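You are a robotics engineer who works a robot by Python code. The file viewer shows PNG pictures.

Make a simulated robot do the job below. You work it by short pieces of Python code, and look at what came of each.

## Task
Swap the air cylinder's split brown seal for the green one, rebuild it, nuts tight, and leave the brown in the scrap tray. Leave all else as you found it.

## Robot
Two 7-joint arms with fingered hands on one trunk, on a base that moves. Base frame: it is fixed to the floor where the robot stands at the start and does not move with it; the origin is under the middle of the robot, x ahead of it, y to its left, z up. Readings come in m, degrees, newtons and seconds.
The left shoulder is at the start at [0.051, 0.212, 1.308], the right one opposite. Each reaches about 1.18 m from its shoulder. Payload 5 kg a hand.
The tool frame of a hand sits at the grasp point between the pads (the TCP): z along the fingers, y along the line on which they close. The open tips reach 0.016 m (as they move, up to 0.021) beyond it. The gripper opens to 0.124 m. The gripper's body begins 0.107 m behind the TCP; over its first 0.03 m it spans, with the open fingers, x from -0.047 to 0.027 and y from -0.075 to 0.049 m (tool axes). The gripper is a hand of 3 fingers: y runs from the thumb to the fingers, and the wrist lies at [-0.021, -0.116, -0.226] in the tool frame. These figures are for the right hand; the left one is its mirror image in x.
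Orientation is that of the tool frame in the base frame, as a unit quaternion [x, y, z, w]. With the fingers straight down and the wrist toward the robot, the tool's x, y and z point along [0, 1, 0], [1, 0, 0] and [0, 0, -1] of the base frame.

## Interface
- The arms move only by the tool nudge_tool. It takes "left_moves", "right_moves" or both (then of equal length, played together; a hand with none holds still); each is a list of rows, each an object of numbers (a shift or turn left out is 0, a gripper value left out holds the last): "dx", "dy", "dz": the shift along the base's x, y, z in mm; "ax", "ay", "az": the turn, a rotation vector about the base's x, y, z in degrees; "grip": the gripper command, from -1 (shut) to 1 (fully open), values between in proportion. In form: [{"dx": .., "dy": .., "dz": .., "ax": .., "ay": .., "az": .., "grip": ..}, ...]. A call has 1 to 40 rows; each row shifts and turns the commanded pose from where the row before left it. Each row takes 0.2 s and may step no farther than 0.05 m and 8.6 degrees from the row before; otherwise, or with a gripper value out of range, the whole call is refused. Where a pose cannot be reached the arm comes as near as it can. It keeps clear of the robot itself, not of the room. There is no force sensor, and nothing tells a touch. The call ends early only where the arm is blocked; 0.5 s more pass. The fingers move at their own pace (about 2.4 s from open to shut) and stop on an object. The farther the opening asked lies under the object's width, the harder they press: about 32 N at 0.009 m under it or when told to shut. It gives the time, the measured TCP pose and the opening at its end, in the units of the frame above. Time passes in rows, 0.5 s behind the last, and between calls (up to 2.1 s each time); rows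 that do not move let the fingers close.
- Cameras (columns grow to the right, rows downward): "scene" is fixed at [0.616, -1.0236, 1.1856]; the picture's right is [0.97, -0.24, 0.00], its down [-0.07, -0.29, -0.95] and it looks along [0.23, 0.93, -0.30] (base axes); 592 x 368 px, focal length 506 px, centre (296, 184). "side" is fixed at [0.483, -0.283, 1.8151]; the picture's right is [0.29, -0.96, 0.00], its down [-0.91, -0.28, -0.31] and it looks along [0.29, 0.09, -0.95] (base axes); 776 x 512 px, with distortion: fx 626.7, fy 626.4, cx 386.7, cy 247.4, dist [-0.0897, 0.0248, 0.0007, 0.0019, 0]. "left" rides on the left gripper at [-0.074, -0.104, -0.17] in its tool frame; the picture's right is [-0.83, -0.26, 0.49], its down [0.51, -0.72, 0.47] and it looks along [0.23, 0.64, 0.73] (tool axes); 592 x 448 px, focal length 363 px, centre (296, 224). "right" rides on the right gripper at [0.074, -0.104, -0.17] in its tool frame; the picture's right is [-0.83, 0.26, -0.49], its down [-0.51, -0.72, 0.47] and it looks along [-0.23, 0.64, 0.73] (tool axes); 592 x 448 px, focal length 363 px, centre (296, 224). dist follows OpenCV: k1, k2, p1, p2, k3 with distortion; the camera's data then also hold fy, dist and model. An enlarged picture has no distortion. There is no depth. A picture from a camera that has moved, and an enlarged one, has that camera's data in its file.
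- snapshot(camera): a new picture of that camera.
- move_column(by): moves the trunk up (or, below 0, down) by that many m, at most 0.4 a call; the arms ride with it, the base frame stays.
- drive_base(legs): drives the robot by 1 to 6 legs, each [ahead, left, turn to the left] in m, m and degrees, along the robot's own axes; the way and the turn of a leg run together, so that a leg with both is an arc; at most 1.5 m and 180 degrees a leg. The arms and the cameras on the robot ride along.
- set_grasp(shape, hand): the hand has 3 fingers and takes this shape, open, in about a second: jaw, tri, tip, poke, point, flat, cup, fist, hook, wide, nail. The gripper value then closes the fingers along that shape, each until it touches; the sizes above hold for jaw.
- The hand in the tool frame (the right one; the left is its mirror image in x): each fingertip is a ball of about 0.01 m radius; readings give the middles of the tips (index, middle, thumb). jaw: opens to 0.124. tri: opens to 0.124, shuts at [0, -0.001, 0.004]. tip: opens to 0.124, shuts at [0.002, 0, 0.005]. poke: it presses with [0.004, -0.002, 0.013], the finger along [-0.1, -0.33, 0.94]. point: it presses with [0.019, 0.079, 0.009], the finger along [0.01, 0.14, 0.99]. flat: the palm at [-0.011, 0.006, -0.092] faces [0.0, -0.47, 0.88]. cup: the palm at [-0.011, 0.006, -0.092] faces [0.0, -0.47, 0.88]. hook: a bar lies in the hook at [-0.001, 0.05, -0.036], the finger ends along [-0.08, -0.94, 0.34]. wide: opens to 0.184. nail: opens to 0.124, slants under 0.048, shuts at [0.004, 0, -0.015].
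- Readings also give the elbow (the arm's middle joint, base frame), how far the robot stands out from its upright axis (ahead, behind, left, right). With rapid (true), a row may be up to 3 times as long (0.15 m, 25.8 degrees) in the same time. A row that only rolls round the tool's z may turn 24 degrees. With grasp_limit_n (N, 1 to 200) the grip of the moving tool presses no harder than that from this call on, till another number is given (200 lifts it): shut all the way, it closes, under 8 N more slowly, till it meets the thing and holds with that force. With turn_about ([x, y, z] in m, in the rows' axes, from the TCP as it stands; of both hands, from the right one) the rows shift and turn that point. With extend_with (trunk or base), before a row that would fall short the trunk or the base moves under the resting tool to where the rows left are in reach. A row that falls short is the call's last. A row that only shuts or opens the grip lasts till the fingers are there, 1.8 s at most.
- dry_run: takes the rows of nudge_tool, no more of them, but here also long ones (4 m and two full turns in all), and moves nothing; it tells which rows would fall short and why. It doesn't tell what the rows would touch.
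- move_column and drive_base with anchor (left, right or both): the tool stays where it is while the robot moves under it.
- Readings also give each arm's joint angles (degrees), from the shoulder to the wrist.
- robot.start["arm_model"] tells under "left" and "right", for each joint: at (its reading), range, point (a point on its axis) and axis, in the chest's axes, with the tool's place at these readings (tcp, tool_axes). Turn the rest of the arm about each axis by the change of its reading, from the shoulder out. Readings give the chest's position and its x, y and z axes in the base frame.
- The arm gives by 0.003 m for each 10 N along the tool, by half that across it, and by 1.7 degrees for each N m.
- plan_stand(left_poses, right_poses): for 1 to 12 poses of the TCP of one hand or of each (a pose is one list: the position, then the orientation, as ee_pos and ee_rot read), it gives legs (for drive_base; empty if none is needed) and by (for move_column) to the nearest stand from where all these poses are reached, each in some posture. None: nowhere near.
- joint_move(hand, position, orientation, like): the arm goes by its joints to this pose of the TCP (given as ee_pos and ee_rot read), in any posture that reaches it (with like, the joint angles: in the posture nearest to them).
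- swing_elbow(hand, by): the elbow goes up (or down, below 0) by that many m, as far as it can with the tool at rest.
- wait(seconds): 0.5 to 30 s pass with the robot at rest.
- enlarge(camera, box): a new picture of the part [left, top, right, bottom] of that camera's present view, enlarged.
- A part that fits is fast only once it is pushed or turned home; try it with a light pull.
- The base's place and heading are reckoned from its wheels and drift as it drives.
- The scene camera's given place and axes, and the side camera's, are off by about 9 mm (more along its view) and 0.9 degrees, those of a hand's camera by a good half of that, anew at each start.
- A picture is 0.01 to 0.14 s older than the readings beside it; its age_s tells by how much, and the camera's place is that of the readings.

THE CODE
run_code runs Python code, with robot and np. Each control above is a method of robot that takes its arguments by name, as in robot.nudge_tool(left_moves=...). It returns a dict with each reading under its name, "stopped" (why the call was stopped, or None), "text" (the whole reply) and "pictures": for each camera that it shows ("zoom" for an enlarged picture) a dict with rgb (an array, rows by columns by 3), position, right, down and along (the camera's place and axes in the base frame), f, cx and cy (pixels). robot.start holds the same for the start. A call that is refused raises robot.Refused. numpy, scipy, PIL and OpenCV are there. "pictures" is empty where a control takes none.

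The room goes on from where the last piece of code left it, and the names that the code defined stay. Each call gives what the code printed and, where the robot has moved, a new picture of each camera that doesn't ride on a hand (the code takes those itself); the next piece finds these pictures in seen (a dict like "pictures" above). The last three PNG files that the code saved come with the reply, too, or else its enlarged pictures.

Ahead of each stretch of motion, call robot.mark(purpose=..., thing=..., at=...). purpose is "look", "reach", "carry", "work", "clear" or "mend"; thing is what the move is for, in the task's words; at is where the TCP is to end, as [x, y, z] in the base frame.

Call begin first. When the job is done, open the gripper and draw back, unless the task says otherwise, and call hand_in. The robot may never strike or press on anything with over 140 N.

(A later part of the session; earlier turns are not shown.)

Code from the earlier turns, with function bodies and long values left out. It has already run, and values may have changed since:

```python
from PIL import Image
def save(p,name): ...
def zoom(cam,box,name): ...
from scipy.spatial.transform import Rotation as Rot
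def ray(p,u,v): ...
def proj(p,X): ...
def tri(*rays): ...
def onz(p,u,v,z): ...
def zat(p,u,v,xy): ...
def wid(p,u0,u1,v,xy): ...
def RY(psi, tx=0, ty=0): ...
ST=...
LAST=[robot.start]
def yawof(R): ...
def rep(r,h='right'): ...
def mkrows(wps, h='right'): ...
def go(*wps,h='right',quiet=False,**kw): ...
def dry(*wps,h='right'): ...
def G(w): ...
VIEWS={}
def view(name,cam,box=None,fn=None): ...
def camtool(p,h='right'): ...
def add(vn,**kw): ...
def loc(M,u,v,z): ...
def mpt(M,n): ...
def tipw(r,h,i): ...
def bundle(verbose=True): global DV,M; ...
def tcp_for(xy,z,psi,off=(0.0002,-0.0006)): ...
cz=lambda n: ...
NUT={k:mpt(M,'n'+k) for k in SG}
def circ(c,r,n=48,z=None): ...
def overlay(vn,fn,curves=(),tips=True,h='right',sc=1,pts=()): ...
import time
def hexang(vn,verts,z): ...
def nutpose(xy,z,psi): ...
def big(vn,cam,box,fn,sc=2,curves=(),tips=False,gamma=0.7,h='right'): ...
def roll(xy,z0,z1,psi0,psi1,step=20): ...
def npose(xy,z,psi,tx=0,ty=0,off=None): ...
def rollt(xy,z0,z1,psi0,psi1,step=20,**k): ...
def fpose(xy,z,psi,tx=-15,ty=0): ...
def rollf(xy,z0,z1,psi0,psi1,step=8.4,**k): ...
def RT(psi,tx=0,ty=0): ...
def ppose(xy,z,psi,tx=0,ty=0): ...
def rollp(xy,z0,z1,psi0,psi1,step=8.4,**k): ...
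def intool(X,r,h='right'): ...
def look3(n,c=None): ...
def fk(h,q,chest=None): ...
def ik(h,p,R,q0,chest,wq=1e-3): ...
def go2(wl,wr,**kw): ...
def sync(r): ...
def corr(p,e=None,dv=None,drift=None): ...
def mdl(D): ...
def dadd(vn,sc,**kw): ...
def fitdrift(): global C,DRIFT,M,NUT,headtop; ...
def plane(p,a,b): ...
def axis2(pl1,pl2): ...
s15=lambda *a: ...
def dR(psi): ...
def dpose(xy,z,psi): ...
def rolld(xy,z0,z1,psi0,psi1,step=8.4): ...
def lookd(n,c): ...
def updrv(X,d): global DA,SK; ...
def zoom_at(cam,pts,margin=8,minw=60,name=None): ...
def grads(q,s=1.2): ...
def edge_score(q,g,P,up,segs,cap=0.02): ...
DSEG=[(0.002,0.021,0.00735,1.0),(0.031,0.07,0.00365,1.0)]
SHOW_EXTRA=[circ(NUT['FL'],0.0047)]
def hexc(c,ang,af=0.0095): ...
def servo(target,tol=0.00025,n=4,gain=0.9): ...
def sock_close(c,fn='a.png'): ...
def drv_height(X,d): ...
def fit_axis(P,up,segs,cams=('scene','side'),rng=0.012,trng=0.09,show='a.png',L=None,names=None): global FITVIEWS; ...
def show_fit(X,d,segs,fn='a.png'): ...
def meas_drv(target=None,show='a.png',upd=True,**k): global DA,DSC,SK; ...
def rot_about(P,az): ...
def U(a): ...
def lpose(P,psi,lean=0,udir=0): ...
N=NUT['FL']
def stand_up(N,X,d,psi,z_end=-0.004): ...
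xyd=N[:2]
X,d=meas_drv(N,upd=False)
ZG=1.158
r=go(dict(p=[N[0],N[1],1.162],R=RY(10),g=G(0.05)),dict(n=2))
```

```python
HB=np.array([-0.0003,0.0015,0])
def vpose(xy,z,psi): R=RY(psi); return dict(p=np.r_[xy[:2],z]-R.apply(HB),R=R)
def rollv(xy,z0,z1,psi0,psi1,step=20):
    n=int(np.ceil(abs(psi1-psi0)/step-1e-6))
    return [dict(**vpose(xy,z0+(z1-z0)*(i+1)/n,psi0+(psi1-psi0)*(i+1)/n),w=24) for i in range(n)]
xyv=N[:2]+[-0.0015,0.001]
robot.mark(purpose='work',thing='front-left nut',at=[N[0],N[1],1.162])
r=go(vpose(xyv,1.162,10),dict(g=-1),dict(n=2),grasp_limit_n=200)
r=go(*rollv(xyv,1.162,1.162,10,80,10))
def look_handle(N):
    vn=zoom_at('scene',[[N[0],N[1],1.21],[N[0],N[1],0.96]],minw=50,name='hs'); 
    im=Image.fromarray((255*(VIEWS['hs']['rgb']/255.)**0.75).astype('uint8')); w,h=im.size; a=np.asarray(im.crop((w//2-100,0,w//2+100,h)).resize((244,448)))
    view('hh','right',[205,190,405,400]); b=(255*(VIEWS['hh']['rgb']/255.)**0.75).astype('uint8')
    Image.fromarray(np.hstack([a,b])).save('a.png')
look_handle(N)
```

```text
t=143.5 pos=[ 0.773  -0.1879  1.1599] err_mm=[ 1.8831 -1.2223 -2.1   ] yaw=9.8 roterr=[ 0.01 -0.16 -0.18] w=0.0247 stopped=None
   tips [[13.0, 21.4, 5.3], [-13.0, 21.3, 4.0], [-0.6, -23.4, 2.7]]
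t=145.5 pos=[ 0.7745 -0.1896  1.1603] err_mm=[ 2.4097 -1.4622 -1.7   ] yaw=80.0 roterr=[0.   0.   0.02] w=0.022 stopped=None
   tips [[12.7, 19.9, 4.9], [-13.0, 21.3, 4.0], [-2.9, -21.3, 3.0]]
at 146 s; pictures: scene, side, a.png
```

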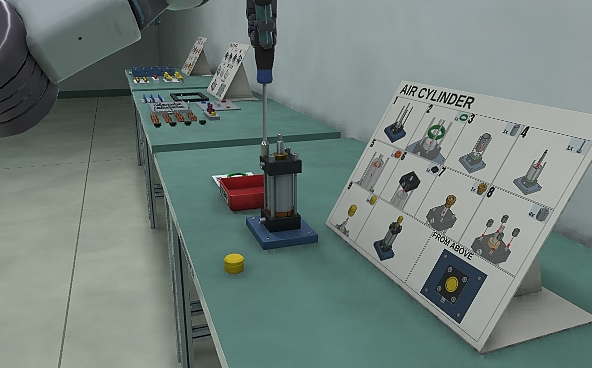

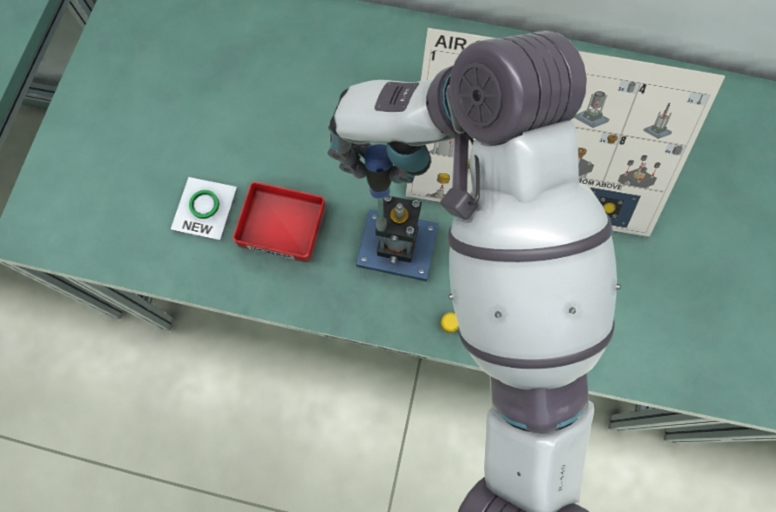

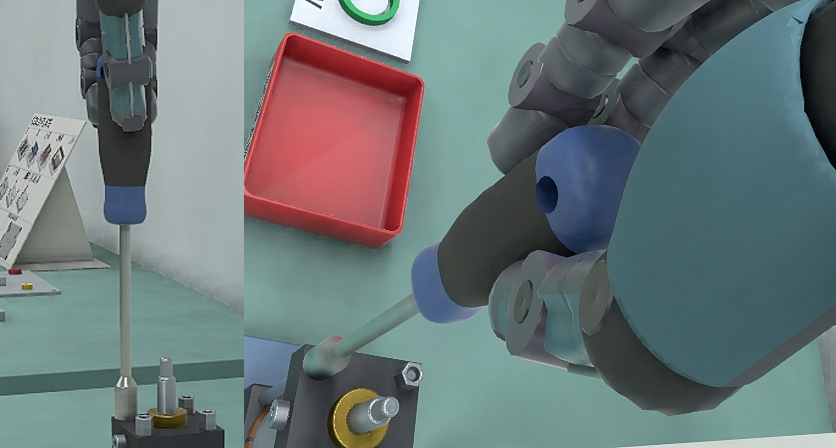

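```python
r=go(*rollv(xyv,1.162,1.162,80,160,20),dict(d=[0,0,0.005],n=2))
def nut_close(c,fn='b.png',z=0.969):
    vn=zoom_at('scene',[[c[0],c[1],z]],minw=36,name='nc'); VIEWS['nc']['rgb']=(255*(VIEWS['nc']['rgb']/255.)**0.65).astype('uint8')
    overlay('nc',fn,[np.array([[c[0]-0.011,c[1]+0.002,M['zh']+0.001*k],[c[0]-0.009,c[1]+0.0016,M['zh']+0.001*k]]) for k in range(0,21,2)],tips=False)
look_handle(N); nut_close(N)
```

```text
t=147.5 pos=[ 0.7748 -0.1891  1.1666] err_mm=[ 0.8469 -1.5924 -0.4   ] yaw=159.8 roterr=[-0.04  0.25 -0.2 ] w=0.022 stopped=None
   tips [[13.0, 21.2, 4.5], [-13.1, 20.0, 3.8], [-0.2, -22.4, 2.7]]
at 147 s; pictures: scene, side, a.png, b.png
```

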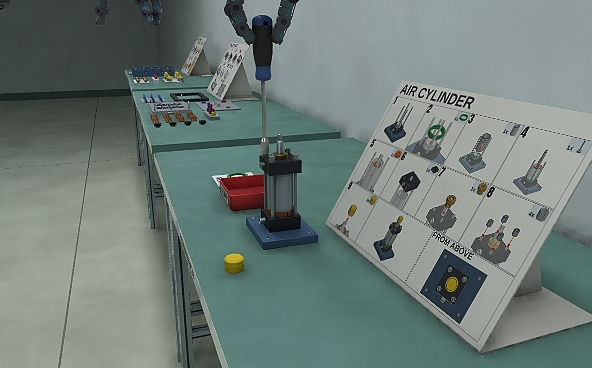

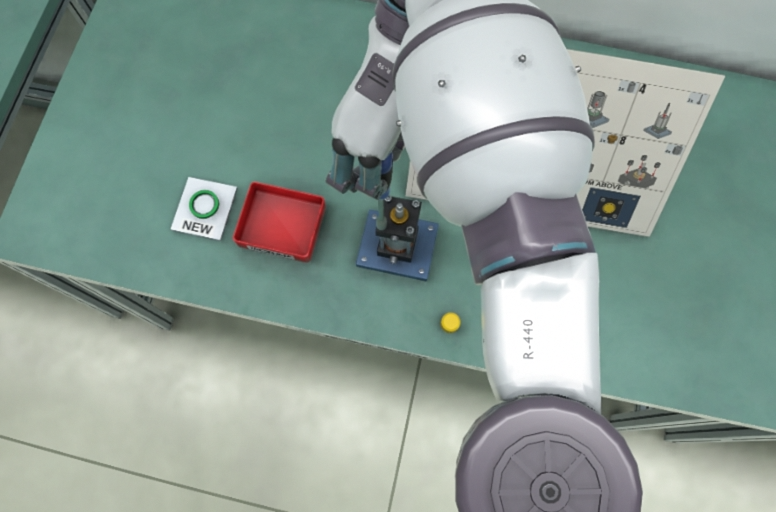

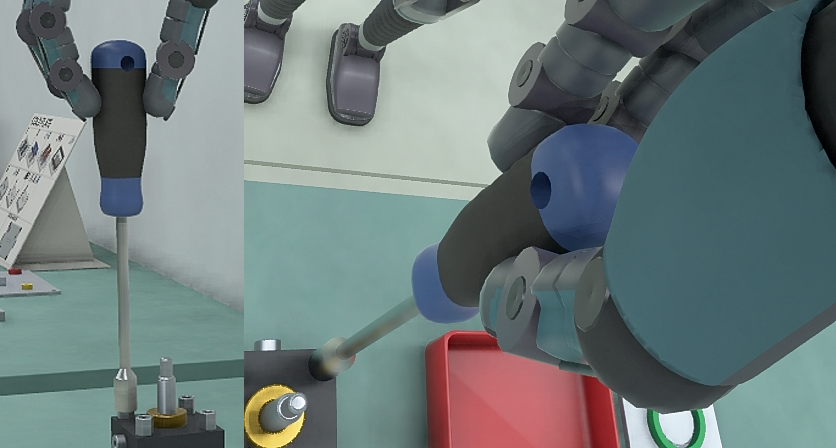

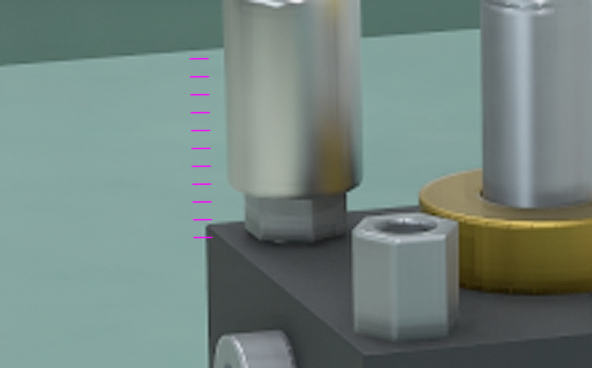

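```python
def stroke(xy,z,psi_now,psi_a,psi_b,z_end=None,w_open=0.046,f=20):
    # open, roll from psi_now to psi_a, grip, turn to psi_b
    r=go(dict(g=G(w_open)),*rollv(xy,z,z,psi_now,psi_a,23),dict(g=-1),*rollv(xy,z,z if z_end is None else z_end,psi_a,psi_b,21),grasp_limit_n=f)
    return r
r=go(dict(d=[0,0,-0.005]),quiet=True)
r=stroke(xyv,1.162,160,-110,180,1.167)
look_handle(N); nut_close(N)
```

```text
t=158.5 pos=[ 0.7745 -0.1865  1.1653] err_mm=[ 0.3538  0.5127 -1.7   ] yaw=179.8 roterr=[-0.08  0.24 -0.16] w=0.0219 stopped=None
   tips [[12.2, 18.7, 4.8], [-12.3, 21.2, 5.5], [-1.0, -23.2, 2.8]]
at 158 s; pictures: scene, side, a.png, b.png
```

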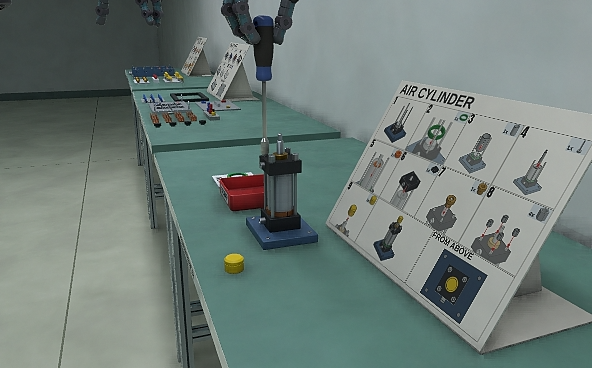

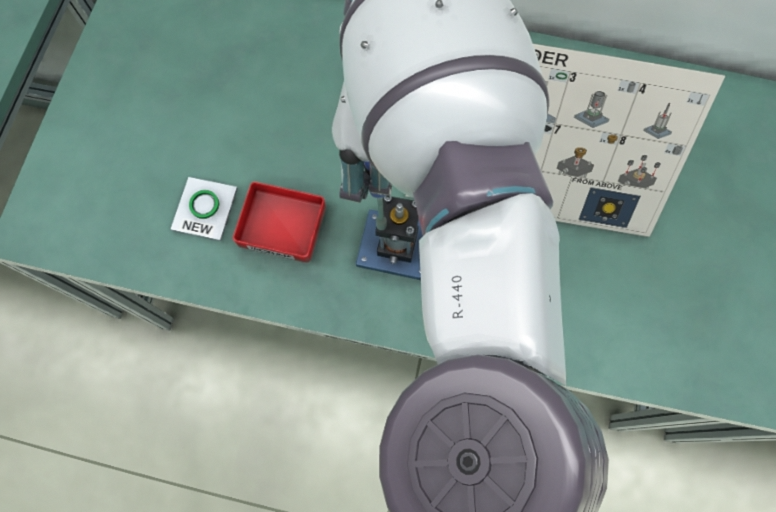

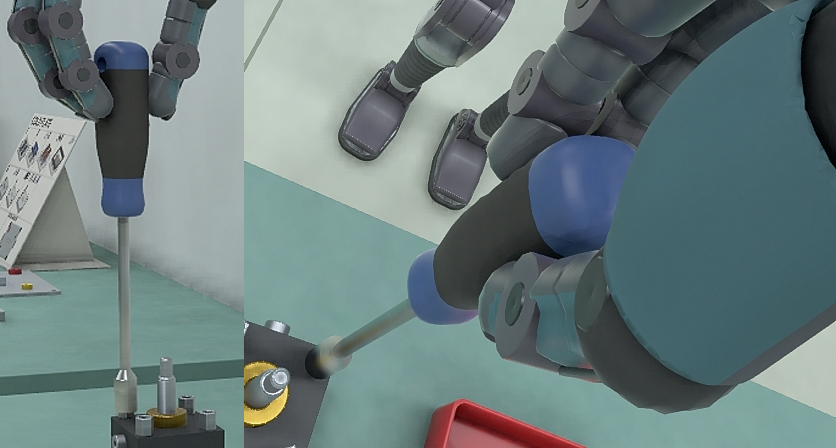

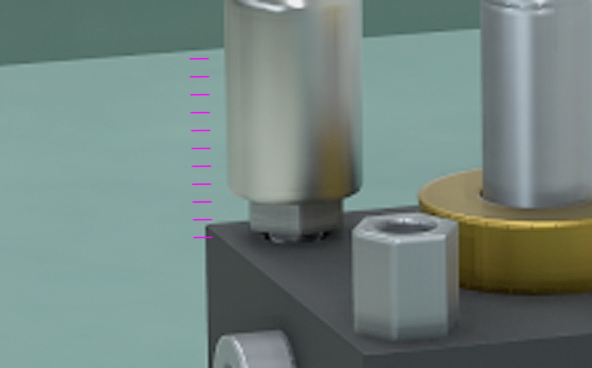

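```python
t0=time.time()
r=go(dict(d=[0,0,-0.0045]),quiet=True)
r=stroke(xyv,1.162,180,-110,180,1.1625)
r=stroke(xyv,1.162,180,-110,180,1.1685)
nut_close(N,'a.png'); print(time.time()-t0)
```

```text
t=169.9 pos=[ 0.7737 -0.1886  1.162 ] err_mm=[-0.4462 -1.5873 -0.5   ] yaw=179.8 roterr=[ 0.16  0.16 -0.16] w=0.0238 stopped=None
   tips [[13.1, 21.0, 5.8], [-12.3, 21.2, 4.4], [0.5, -23.3, 3.0]]
t=179.3 pos=[ 0.7742 -0.186   1.1678] err_mm=[ 0.0538  1.0127 -0.7   ] yaw=179.5 roterr=[ 0.08  0.24 -0.49] w=0.025 stopped=None
   tips [[12.8, 21.5, 3.6], [-13.4, 23.2, 5.0], [-0.1, -21.1, 2.8]]
27.891037702560425
at 179 s; pictures: scene, side, a.png
```

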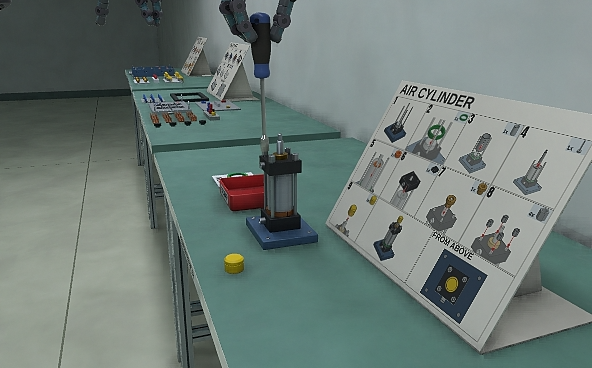

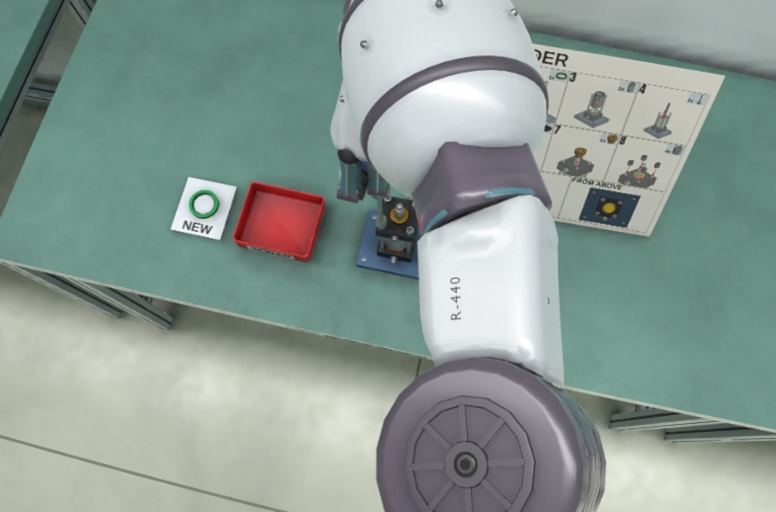

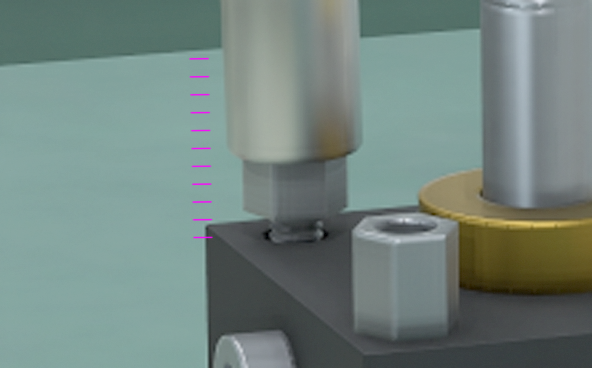

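```python
r=go(dict(d=[0,0,-0.005]),quiet=True); z=1.1635
r=stroke(xyv,z,180,-110,180,z+0.0008); z+=0.0008
r=stroke(xyv,z,180,-110,180,z+0.0048); z+=0.0008
nut_close(N,'a.png')
```

```text
t=190.7 pos=[ 0.7758 -0.1861  1.1646] err_mm=[1.6538 0.9127 0.3   ] yaw=179.7 roterr=[ 0.    0.16 -0.32] w=0.0209 stopped=None
   tips [[13.4, 19.6, 4.6], [-13.2, 18.6, 5.9], [0.7, -21.9, 2.5]]
t=200.5 pos=[ 0.7745 -0.1865  1.1721] err_mm=[0.3538 0.5127 3.    ] yaw=179.4 roterr=[ 0.    0.   -0.65] w=0.0263 stopped=None
   tips [[12.1, 22.2, 5.2], [-11.9, 23.0, 3.7], [-0.2, -22.6, 2.8]]
at 201 s; pictures: scene, side, a.png
```

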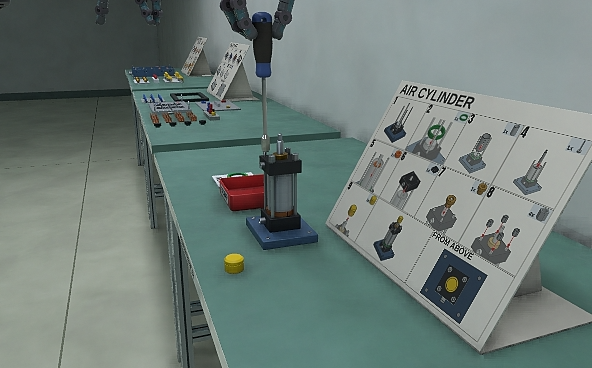

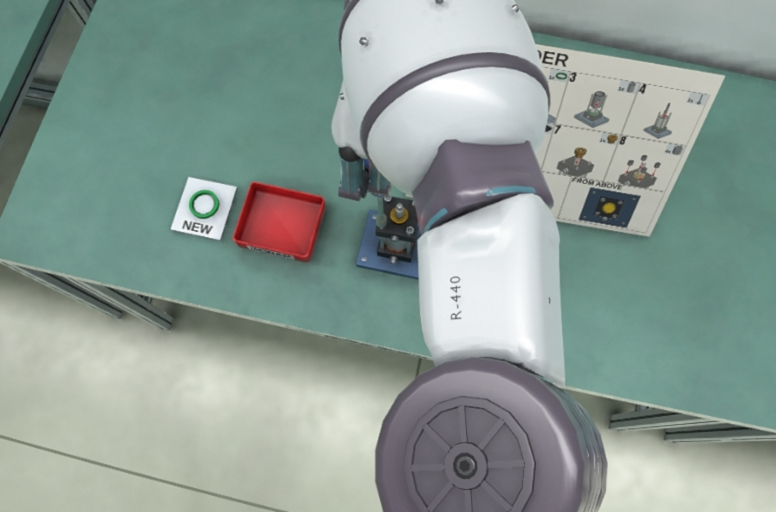

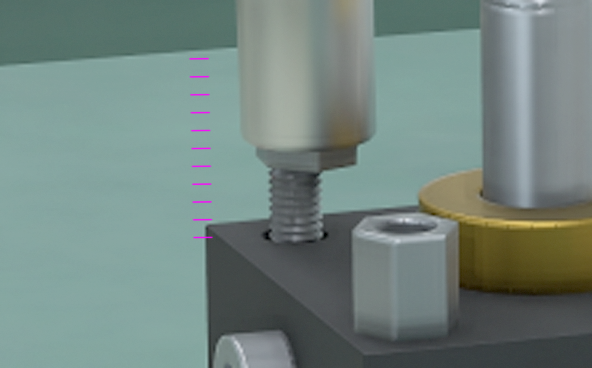

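```python
SK=np.array([0,0.001,0.198]); DA=np.array([0,0,1.0])
X,d=meas_drv(N,upd=False)
sock_close(N,'b.png')
vn=zoom_at('right',[N],minw=70,name='hn'); overlay('hn','c.png',[circ(N-[0,0,0.003],0.003)],tips=False)
```

```text
socket [ 0.7758 -0.1871  0.9741] lean [-0.53  0.29] score [5.66, 4.58] off mm [ 1.61  0.65 -0.17]
at 201 s; pictures: a.png, b.png, c.png
```

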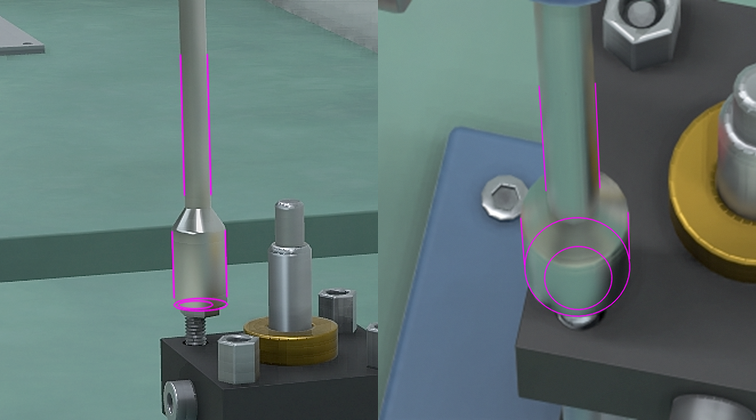

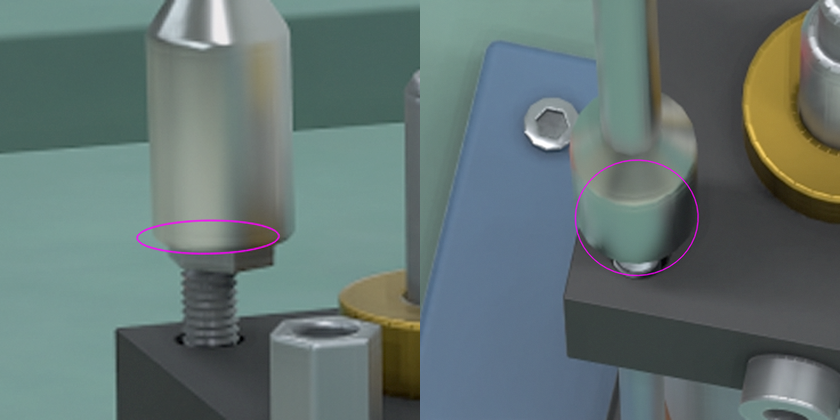

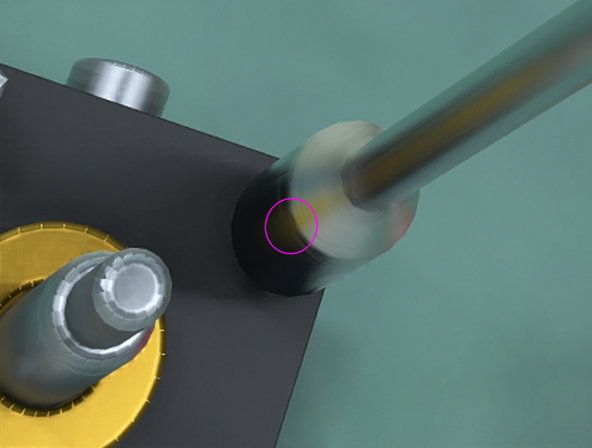

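```python
robot.mark(purpose='mend',thing='front-left nut',at=[N[0],N[1],1.171])
r=go(dict(d=[-0.0005,-0.0002,0.003]),dict(d=[-0.0013,-0.0005,0],n=2))
X,d=meas_drv(N,upd=False,show=None); sock_close(N,'b.png')
```

```text
t=202.2 pos=[ 0.7732 -0.1901  1.1712] err_mm=[ 0.8538 -2.3873 -0.9   ] yaw=179.4 roterr=[-0.08  0.24 -0.65] w=0.0266 stopped=None
   tips [[12.1, 22.2, 5.2], [-11.9, 23.0, 3.7], [-0.4, -20.7, 2.8]]
socket [ 0.7741 -0.1882  0.9721] lean [-0.45  0.08] score [5.56, 4.49] off mm [-0.07 -0.45 -2.17]
at 202 s; pictures: scene, side, b.png
```

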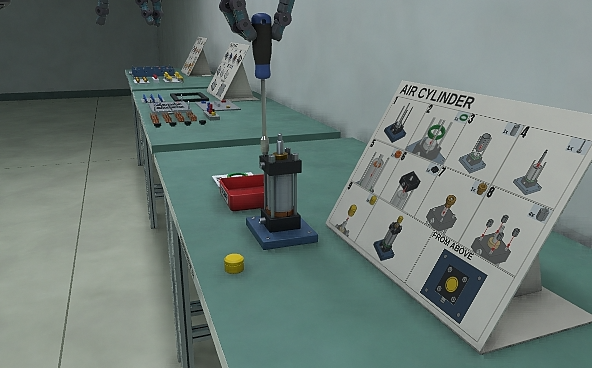

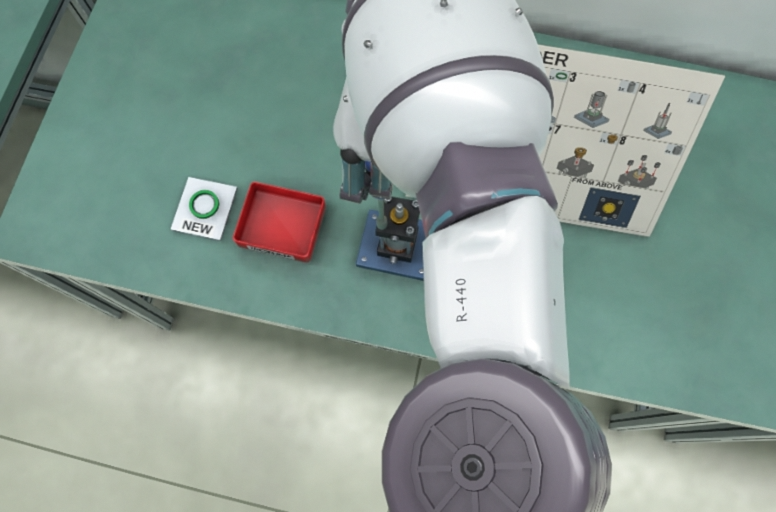

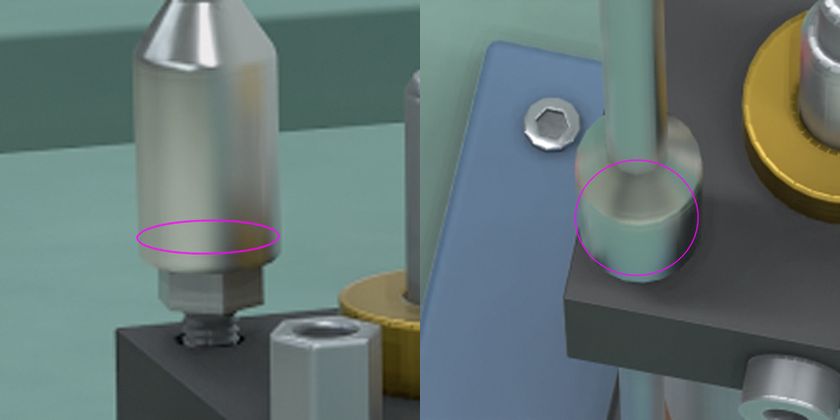

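```python
robot.mark(purpose='clear',thing='front-left nut',at=[N[0],N[1],1.19])
r=go(dict(d=[0,0.0004,0.004],n=2),quiet=True)
nut_close(N,'a.png')
```

```text
at 203 s; pictures: scene, side, a.png
```

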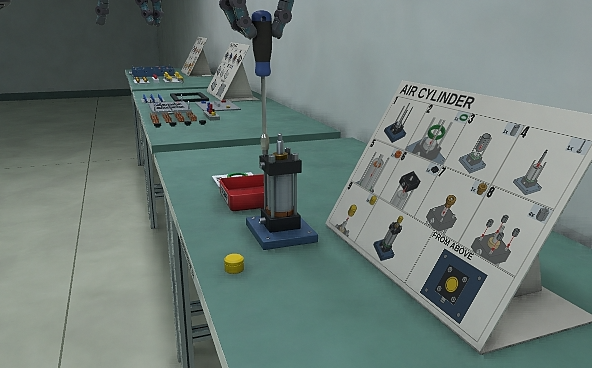

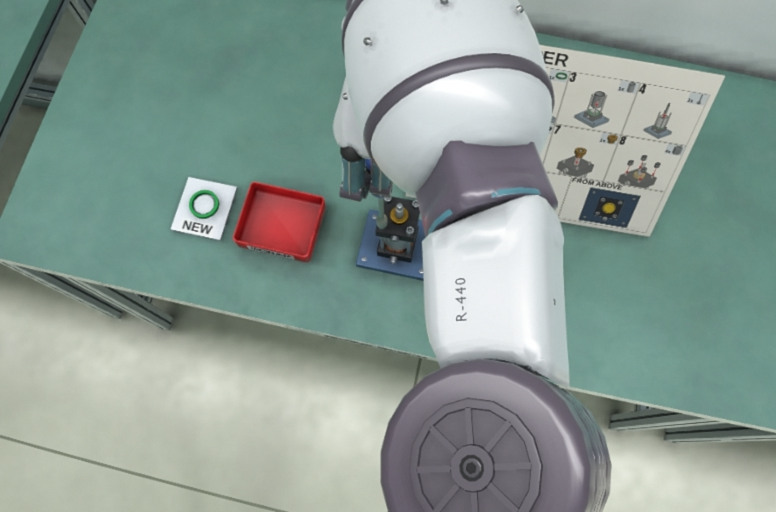

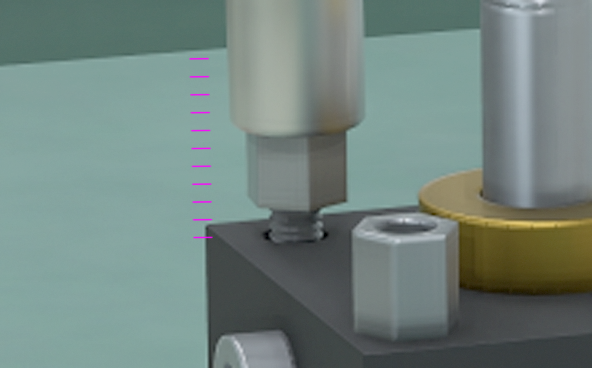

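```python
def dR(psi):
    R=RY(psi); a=R.apply(DA); v=np.cross(a,[0,0,-1]); s=np.linalg.norm(v)
    return R if s<1e-9 else Rot.from_rotvec(v/s*np.arcsin(s))*R
X,d=meas_drv(N,show=None); print(SK,DA)
LEAN=16
def approach(N,psi,ud,via=()):
    global SHOW_EXTRA
    SHOW_EXTRA=[circ(N,0.0048)]
    r=go(*via,dict(**lpose(N+U(ud)*0.004+[0,0,0.011],psi,LEAN,ud),w=8.4),dict(**lpose(N+U(ud)*0.004+[0,0,0.0035],psi,LEAN,ud),n=2),dict(n=1))
    X,d=meas_drv(N); print('e,delta',round((X-N)@U(ud)*1000,2),round((X-N)@U(ud+90)*1000,2)); return X,d
N=NUT['FR']; ud=281; psi=93
robot.mark(purpose='carry',thing='nut driver',at=[N[0],N[1],1.17])
X,d=approach(N,psi,ud,via=[dict(d=[0,0,0.011],n=2)])
```

```text
socket [ 0.7744 -0.1881  0.9761] lean [-0.45  0.08] score [5.72, 4.65] off mm [ 0.21 -0.44  1.83]
[ 0.0008 -0.002   0.2   ] [ 0.0014 -0.0079  1.    ]
t=206.5 pos=[ 0.7906 -0.2886  1.169 ] err_mm=[ 0.9579 -1.5983 -1.1328] yaw=92.5 roterr=[ 0.09  0.2  -0.06] w=0.0259 stopped=None
   tips [[12.1, 22.2, 5.2], [-11.9, 23.0, 3.7], [-1.3, -20.7, 3.3]]
socket [ 0.782  -0.2329  0.9782] lean [  3.34 -15.16] score [5.36, 5.07] off mm [ 4.12 -3.54  3.95]
e,delta 4.26 3.37
at 206 s; pictures: scene, side, a.png
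```

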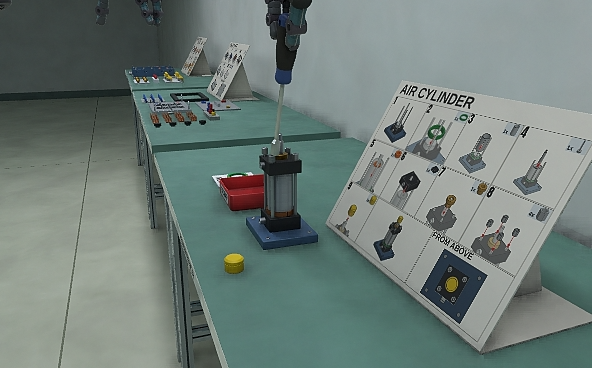

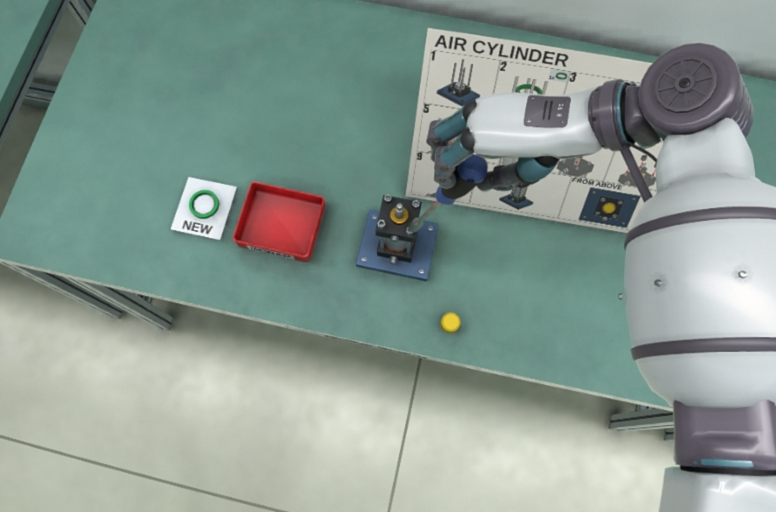

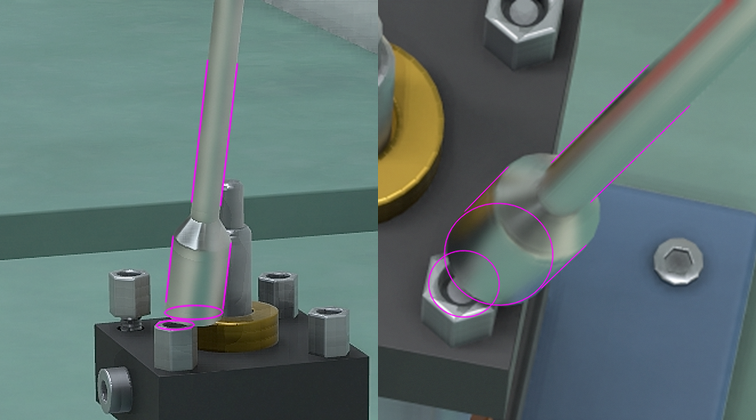

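```python
def ed(X,N,ud): return (X-N)@U(ud)*1000,(X-N)@U(ud+90)*1000,(X-N)[2]*1000
def hook(N,ud,X,zh=0.0005):
    go(dict(d=N+U(ud)*0.004+[0,0,0.0013]-X,n=2),quiet=True)
    X,d=meas_drv(N,upd=False,show=None); print('  e,delta,z',np.round(ed(X,N,ud),2)); assert min(DSC)>4
    e,dl,z=ed(X,N,ud)
    go(dict(d=-U(ud+90)*dl/1000+[0,0,zh-z/1000]),dict(d=-U(ud)*(e/1000+0.002),n=3),quiet=True)
    for i in range(4):
        X,d=meas_drv(N,upd=False,show=None); e,dl,z=ed(X,N,ud); print('  e,delta,z',np.round([e,dl,z],2))
        if e<0.8 or min(DSC)<4 or i==3: break
        go(dict(d=-U(ud)*0.0007+[0,0,0.0004 if z<0.35 else 0]),quiet=True)
    show_fit(X,d,DSEG)
    return X,d
X,d=hook(N,ud,X)
```

```text
socket [ 0.7794 -0.2335  0.9758] lean [  3.16 -14.95] score [5.23, 5.2] off mm [ 1.53 -4.08  1.52]
  e,delta,z [4.3  0.72 1.52]
socket [ 0.7783 -0.2315  0.9739] lean [  3.04 -14.06] score [5.55, 5.28] off mm [ 0.43 -2.11 -0.36]
  e,delta,z [ 2.15  0.02 -0.36]
socket [ 0.7782 -0.2314  0.9738] lean [  2.83 -13.97] score [5.54, 5.24] off mm [ 0.39 -1.97 -0.43]
  e,delta,z [ 2.01  0.   -0.43]
socket [ 0.7781 -0.2313  0.9739] lean [  2.88 -13.76] score [5.55, 5.28] off mm [ 0.28 -1.9  -0.41]
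  e,delta,z [ 1.92 -0.09 -0.41]
socket [ 0.7777 -0.2291  0.9734] lean [  3.06 -13.96] score [5.59, 5.21] off mm [-0.12  0.34 -0.91]
  e,delta,z [-0.36 -0.05 -0.91]
at 210 s; pictures: scene, side, a.png
```

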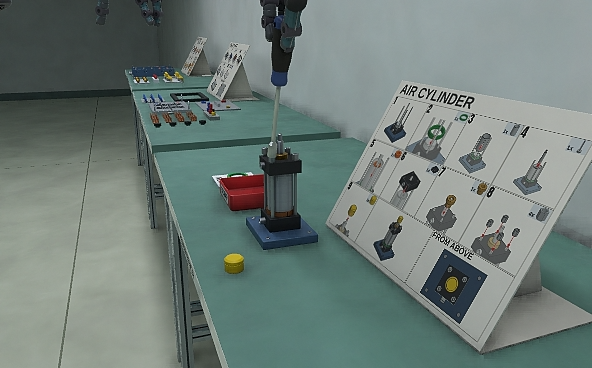

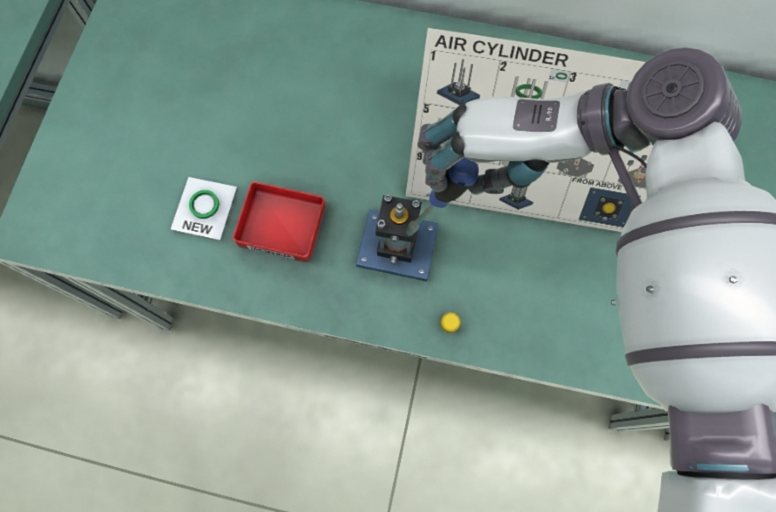

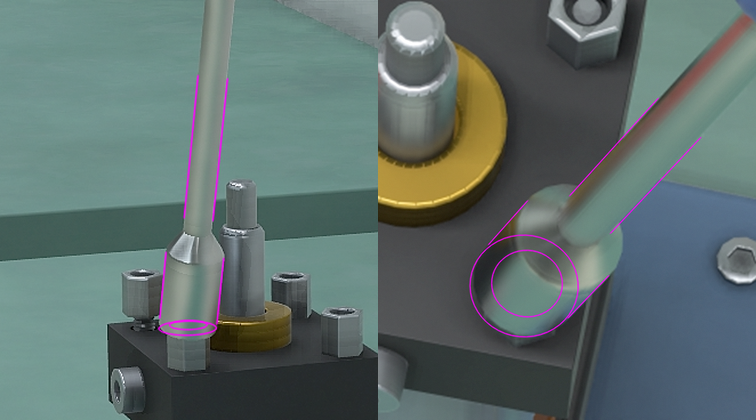

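```python
def seat(N,X,d,psi,depth=0.0095):
    global SK,DA
    cmd=ST['right']; SK=cmd['R'].inv().apply(X-cmd['p']); DA=cmd['R'].inv().apply(-d)
    go(*stand_up(N,X,d,psi,-0.0045),quiet=True)
    X,d=meas_drv(N,upd=False,show=None); zc=N[2]-0.0045
    for dp in (-9,18,-27,36):
        if X[2]<N[2]-0.003: break
        go(*rolld(N[:2],zc,zc-0.0004,psi,psi+dp,5),quiet=True); psi+=dp; zc-=0.0004
        X,d=meas_drv(N,upd=False,show=None)
    if X[2]<N[2]-0.003:
        go(dict(**dpose(N[:2],N[2]-depth,psi),n=2),quiet=True); X,d=meas_drv(N,upd=False,show=None)
    show_fit(X,d,DSEG); return X,d,psi
robot.mark(purpose='work',thing='front-right nut',at=[N[0],N[1],1.163])
X,d,psi=seat(N,X,d,psi); print(psi); rep(LAST[0])
```

```text
socket [ 0.7778 -0.2291  0.9696] lean [-0.22  0.65] score [5.75, 6.13] off mm [-0.02  0.31 -4.7 ]
socket [ 0.7782 -0.229   0.9653] lean [-0.22  0.07] score [6.25, 6.15] off mm [ 0.39  0.44 -9.  ]
93
t=212.6 pos=[ 0.7757 -0.2322  1.1645] err_mm=[ 2.3454 -1.476  -1.0032] yaw=92.5 roterr=[ 0.02 -0.07 -0.48] w=0.0259 stopped=None
   tips [[12.1, 22.2, 5.2], [-11.9, 23.0, 3.7], [0.0, -21.0, 3.4]]
at 213 s; pictures: scene, side, a.png
```

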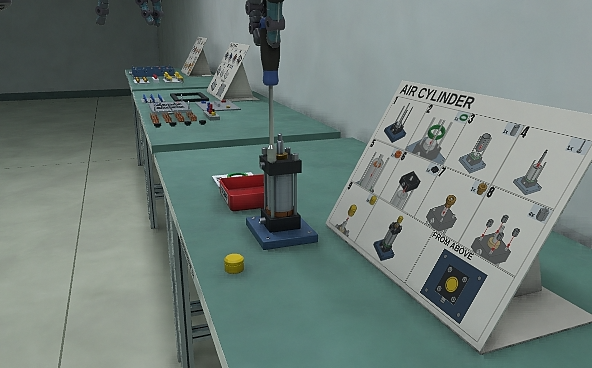

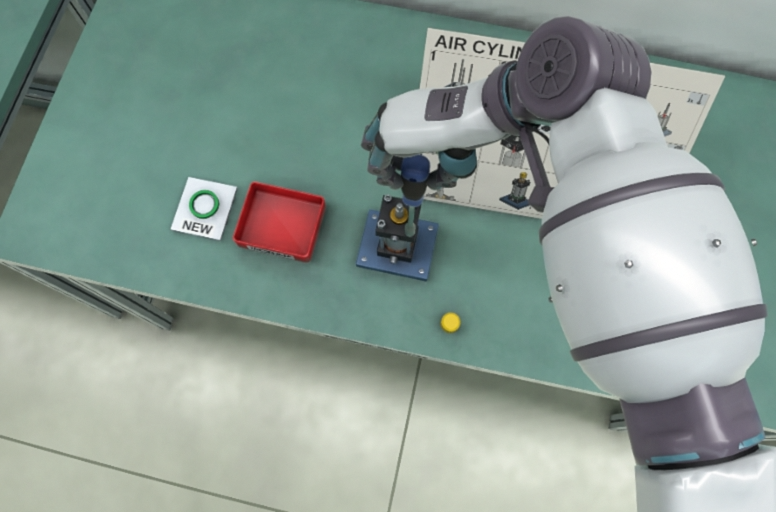

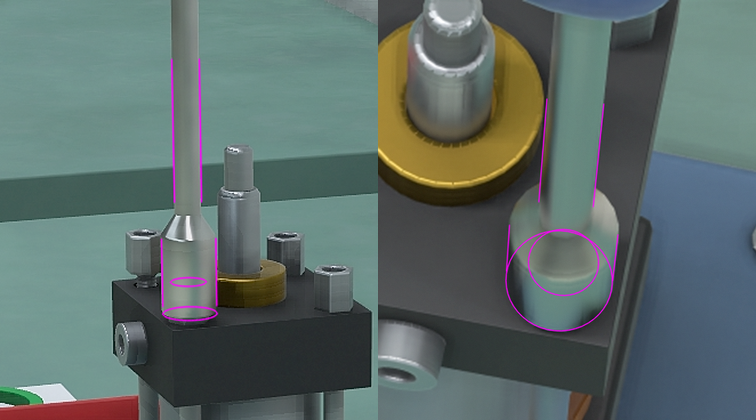

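```python
def unscrew(N,psi,total=1535):
    xyv=N[:2]+[-0.001,0.0007]; z=1.1625; p0=ST['right']['p'].copy()
    go(dict(g=-1,n=1),*rollv(xyv,p0[2],1.1635,psi,180,12),grasp_limit_n=200,quiet=True); done=180-psi
    n=int(np.ceil((total-done)/292)); span=(total-done)/n
    for i in range(n):
        z=1.162+done/360*0.001
        r=go(dict(g=G(0.046)),*rollv(xyv,ST['right']['p'][2],z,180,180-span,23),dict(g=-1),*rollv(xyv,z,z+0.0006,180-span,180,21),grasp_limit_n=20,quiet=True)
        done+=span
        if r['stopped']: break
        X,d=meas_drv(N,upd=False,show=None,cams=('scene','side')) if False else (None,None)
    rep(r); print('turned',done)
unscrew(N,psi)
nut_close(N,'a.png')
```

```text
Traceback (most recent call last):
  File "code96", line 13, in <module>
    unscrew(N,psi)
    ~~~~~~~^^^^^^^
  File "code96", line 4, in unscrew
    go(dict(g=-1,n=1),*rollv(xyv,p0[2],1.1635,psi,180,12),grasp_limit_n=200,quiet=True); done=180-psi
    ~~^^^^^^^^^^^^^^^^^^^^^^^^^^^^^^^^^^^^^^^^^^^^^^^^^^^^^^^^^^^^^^^^^^^^^^^^^^^^^^^^^
  File "code10", line 35, in go
    r=robot.nudge_tool(**{h+'_moves':rows},**kw); ST[h]=s; LAST[0]=r
Refused: row 2 steps farther than a row can; nothing moved
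at 213 s; pictures: scene, side
```

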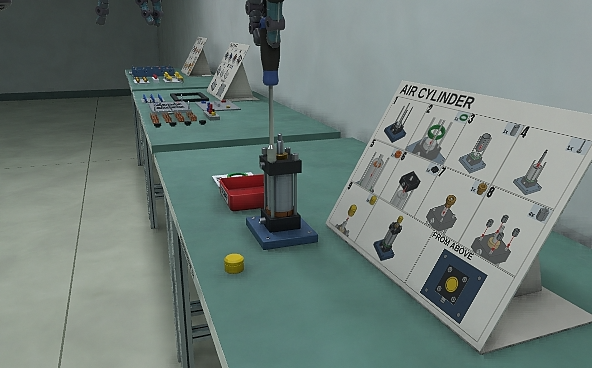

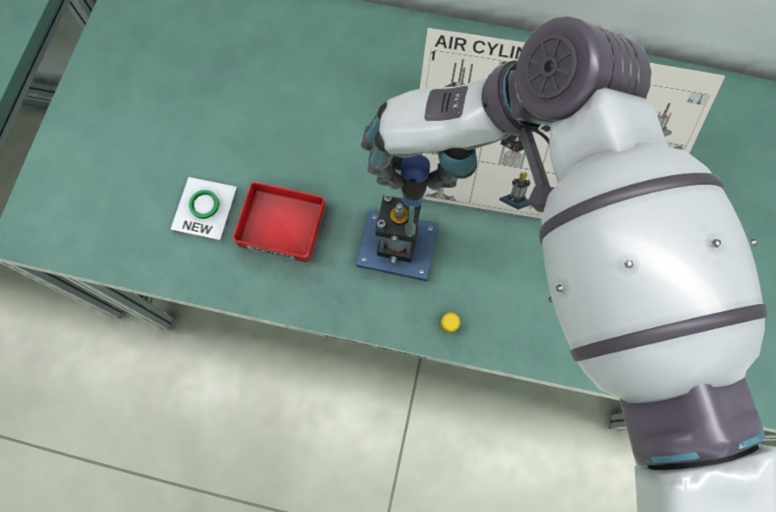

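```python
def unscrew(N,psi,total=1535):
    xyv=N[:2]+[-0.001,0.0007]; p0=ST['right']['p'].copy()
    go(dict(**vpose(xyv,p0[2]-0.0008,psi),g=-1),dict(n=1),*rollv(xyv,p0[2]-0.0008,p0[2]-0.001,psi,180,12),grasp_limit_n=200,quiet=True); done=180-psi
    n=int(np.ceil((total-done)/292)); span=(total-done)/n
    for i in range(n):
        z=1.162+done/360*0.001
        r=go(dict(g=G(0.046)),*rollv(xyv,ST['right']['p'][2],z,180,180-span,23),dict(g=-1),*rollv(xyv,z,z+0.0006,180-span,180,21),grasp_limit_n=20,quiet=True)
        done+=span
        if r['stopped']: break
    rep(r); print('turned',done)
unscrew(N,psi)
nut_close(N,'a.png')
```

```text
t=263.1 pos=[ 0.7799 -0.2317  1.1622] err_mm=[ 1.5721 -2.6883 -3.8594] yaw=179.8 roterr=[ 0.49  0.32 -0.16] w=0.0141 stopped=None
   tips [[10.8, 1.6, 2.8], [-11.4, 22.5, 5.7], [1.1, -19.1, 3.5]]
turned 1535.0
at 263 s; pictures: scene, side, a.png
```

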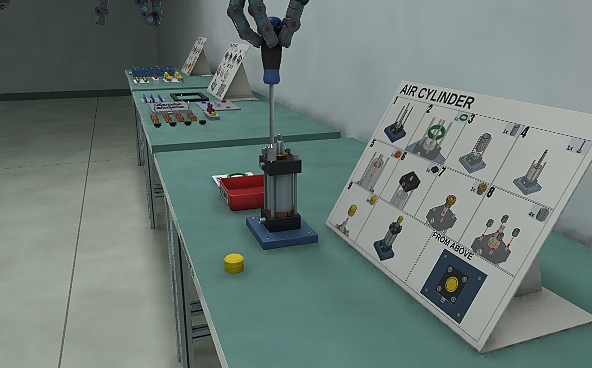

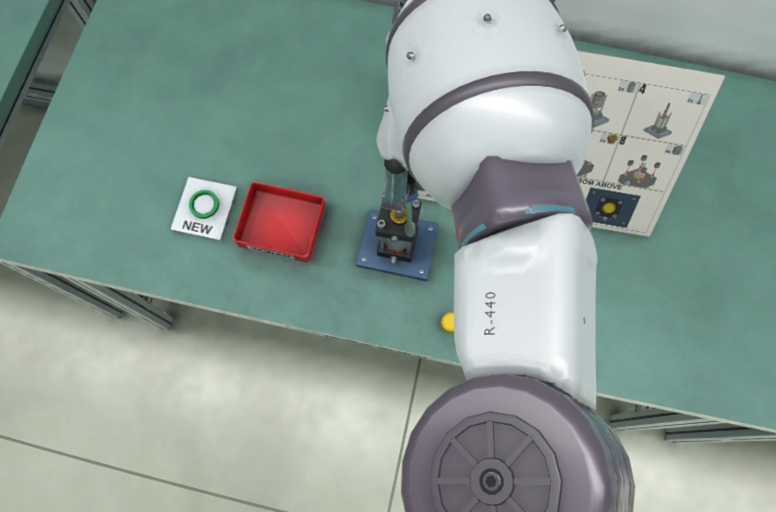

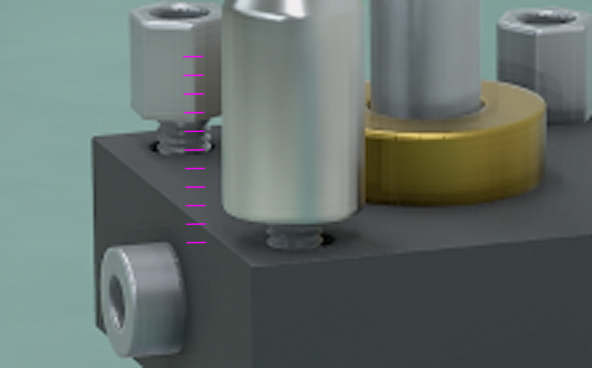

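```python
SK=np.array([0,0.001,0.199]); DA=np.array([0,0,1.0])
X,d=meas_drv(N,upd=False,show=None); print('handle in tool',intool(X+d*0.195,LAST[0])*1000)
look_handle(N)
```

```text
socket [ 0.7779 -0.2295  0.9662] lean [1.43 3.55] score [6.25, 6.1] off mm [ 0.05 -0.13 -8.04]
handle in tool [-14.2518  -2.7968   1.5068]
at 263 s; pictures: a.png
```

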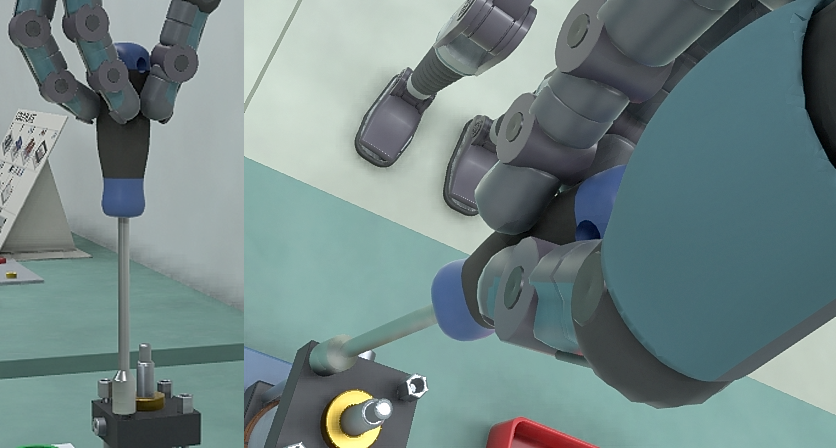

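```python
robot.mark(purpose='mend',thing='nut driver',at=[N[0],N[1],1.165])
xyv=N[:2]+[-0.001,0.0007]
r=go(dict(g=G(0.065),d=[0.002,0.006,0]),dict(n=2),*rollv(xyv+[0.002,0.006],1.165,1.165,180,116,22))
def meas_free(N,zs=0.966,show='a.png'):
    X,d,sc=fit_axis([N[0],N[1],zs],[0,0,1],DSEG,show=None,rng=0.004,trng=0.14); X=drv_height(X,d)
    X,d,sc=fit_axis(X,d,DSEG,show=None,names=FITVIEWS,rng=0.002,trng=0.03); X=drv_height(X,d)
    if show: show_fit(X,d,DSEG,show)
    print('free: rise mm',round((X[2]-M['zh'])*1000,2),'off',((X-N)[:2]*1000).round(2),'lean',np.degrees(d[:2]).round(2),sc); return X,d,sc
X,d,sc=meas_free(N)
top=X+d*0.218
vn=zoom_at('side',[top+[0,0,0.02],top-[0,0,0.02]],minw=90,name='hd'); overlay('hd','b.png',[circ(top+d*0.005,0.0155)],tips=True)
```

```text
t=264.8 pos=[ 0.7803 -0.2277  1.1562] err_mm=[ 1.0842 -3.5086 -8.8   ] yaw=115.8 roterr=[-0.16  0.2  -0.23] w=0.0664 stopped=None
   tips [[11.7, 42.5, 4.7], [-12.9, 45.0, 5.2], [-0.1, -44.5, 2.0]]
free: rise mm 2.69 off [0.34 0.17] lean [-0.29 -0.29] [6.16, 6.22]
at 265 s; pictures: scene, side, a.png, b.png
```

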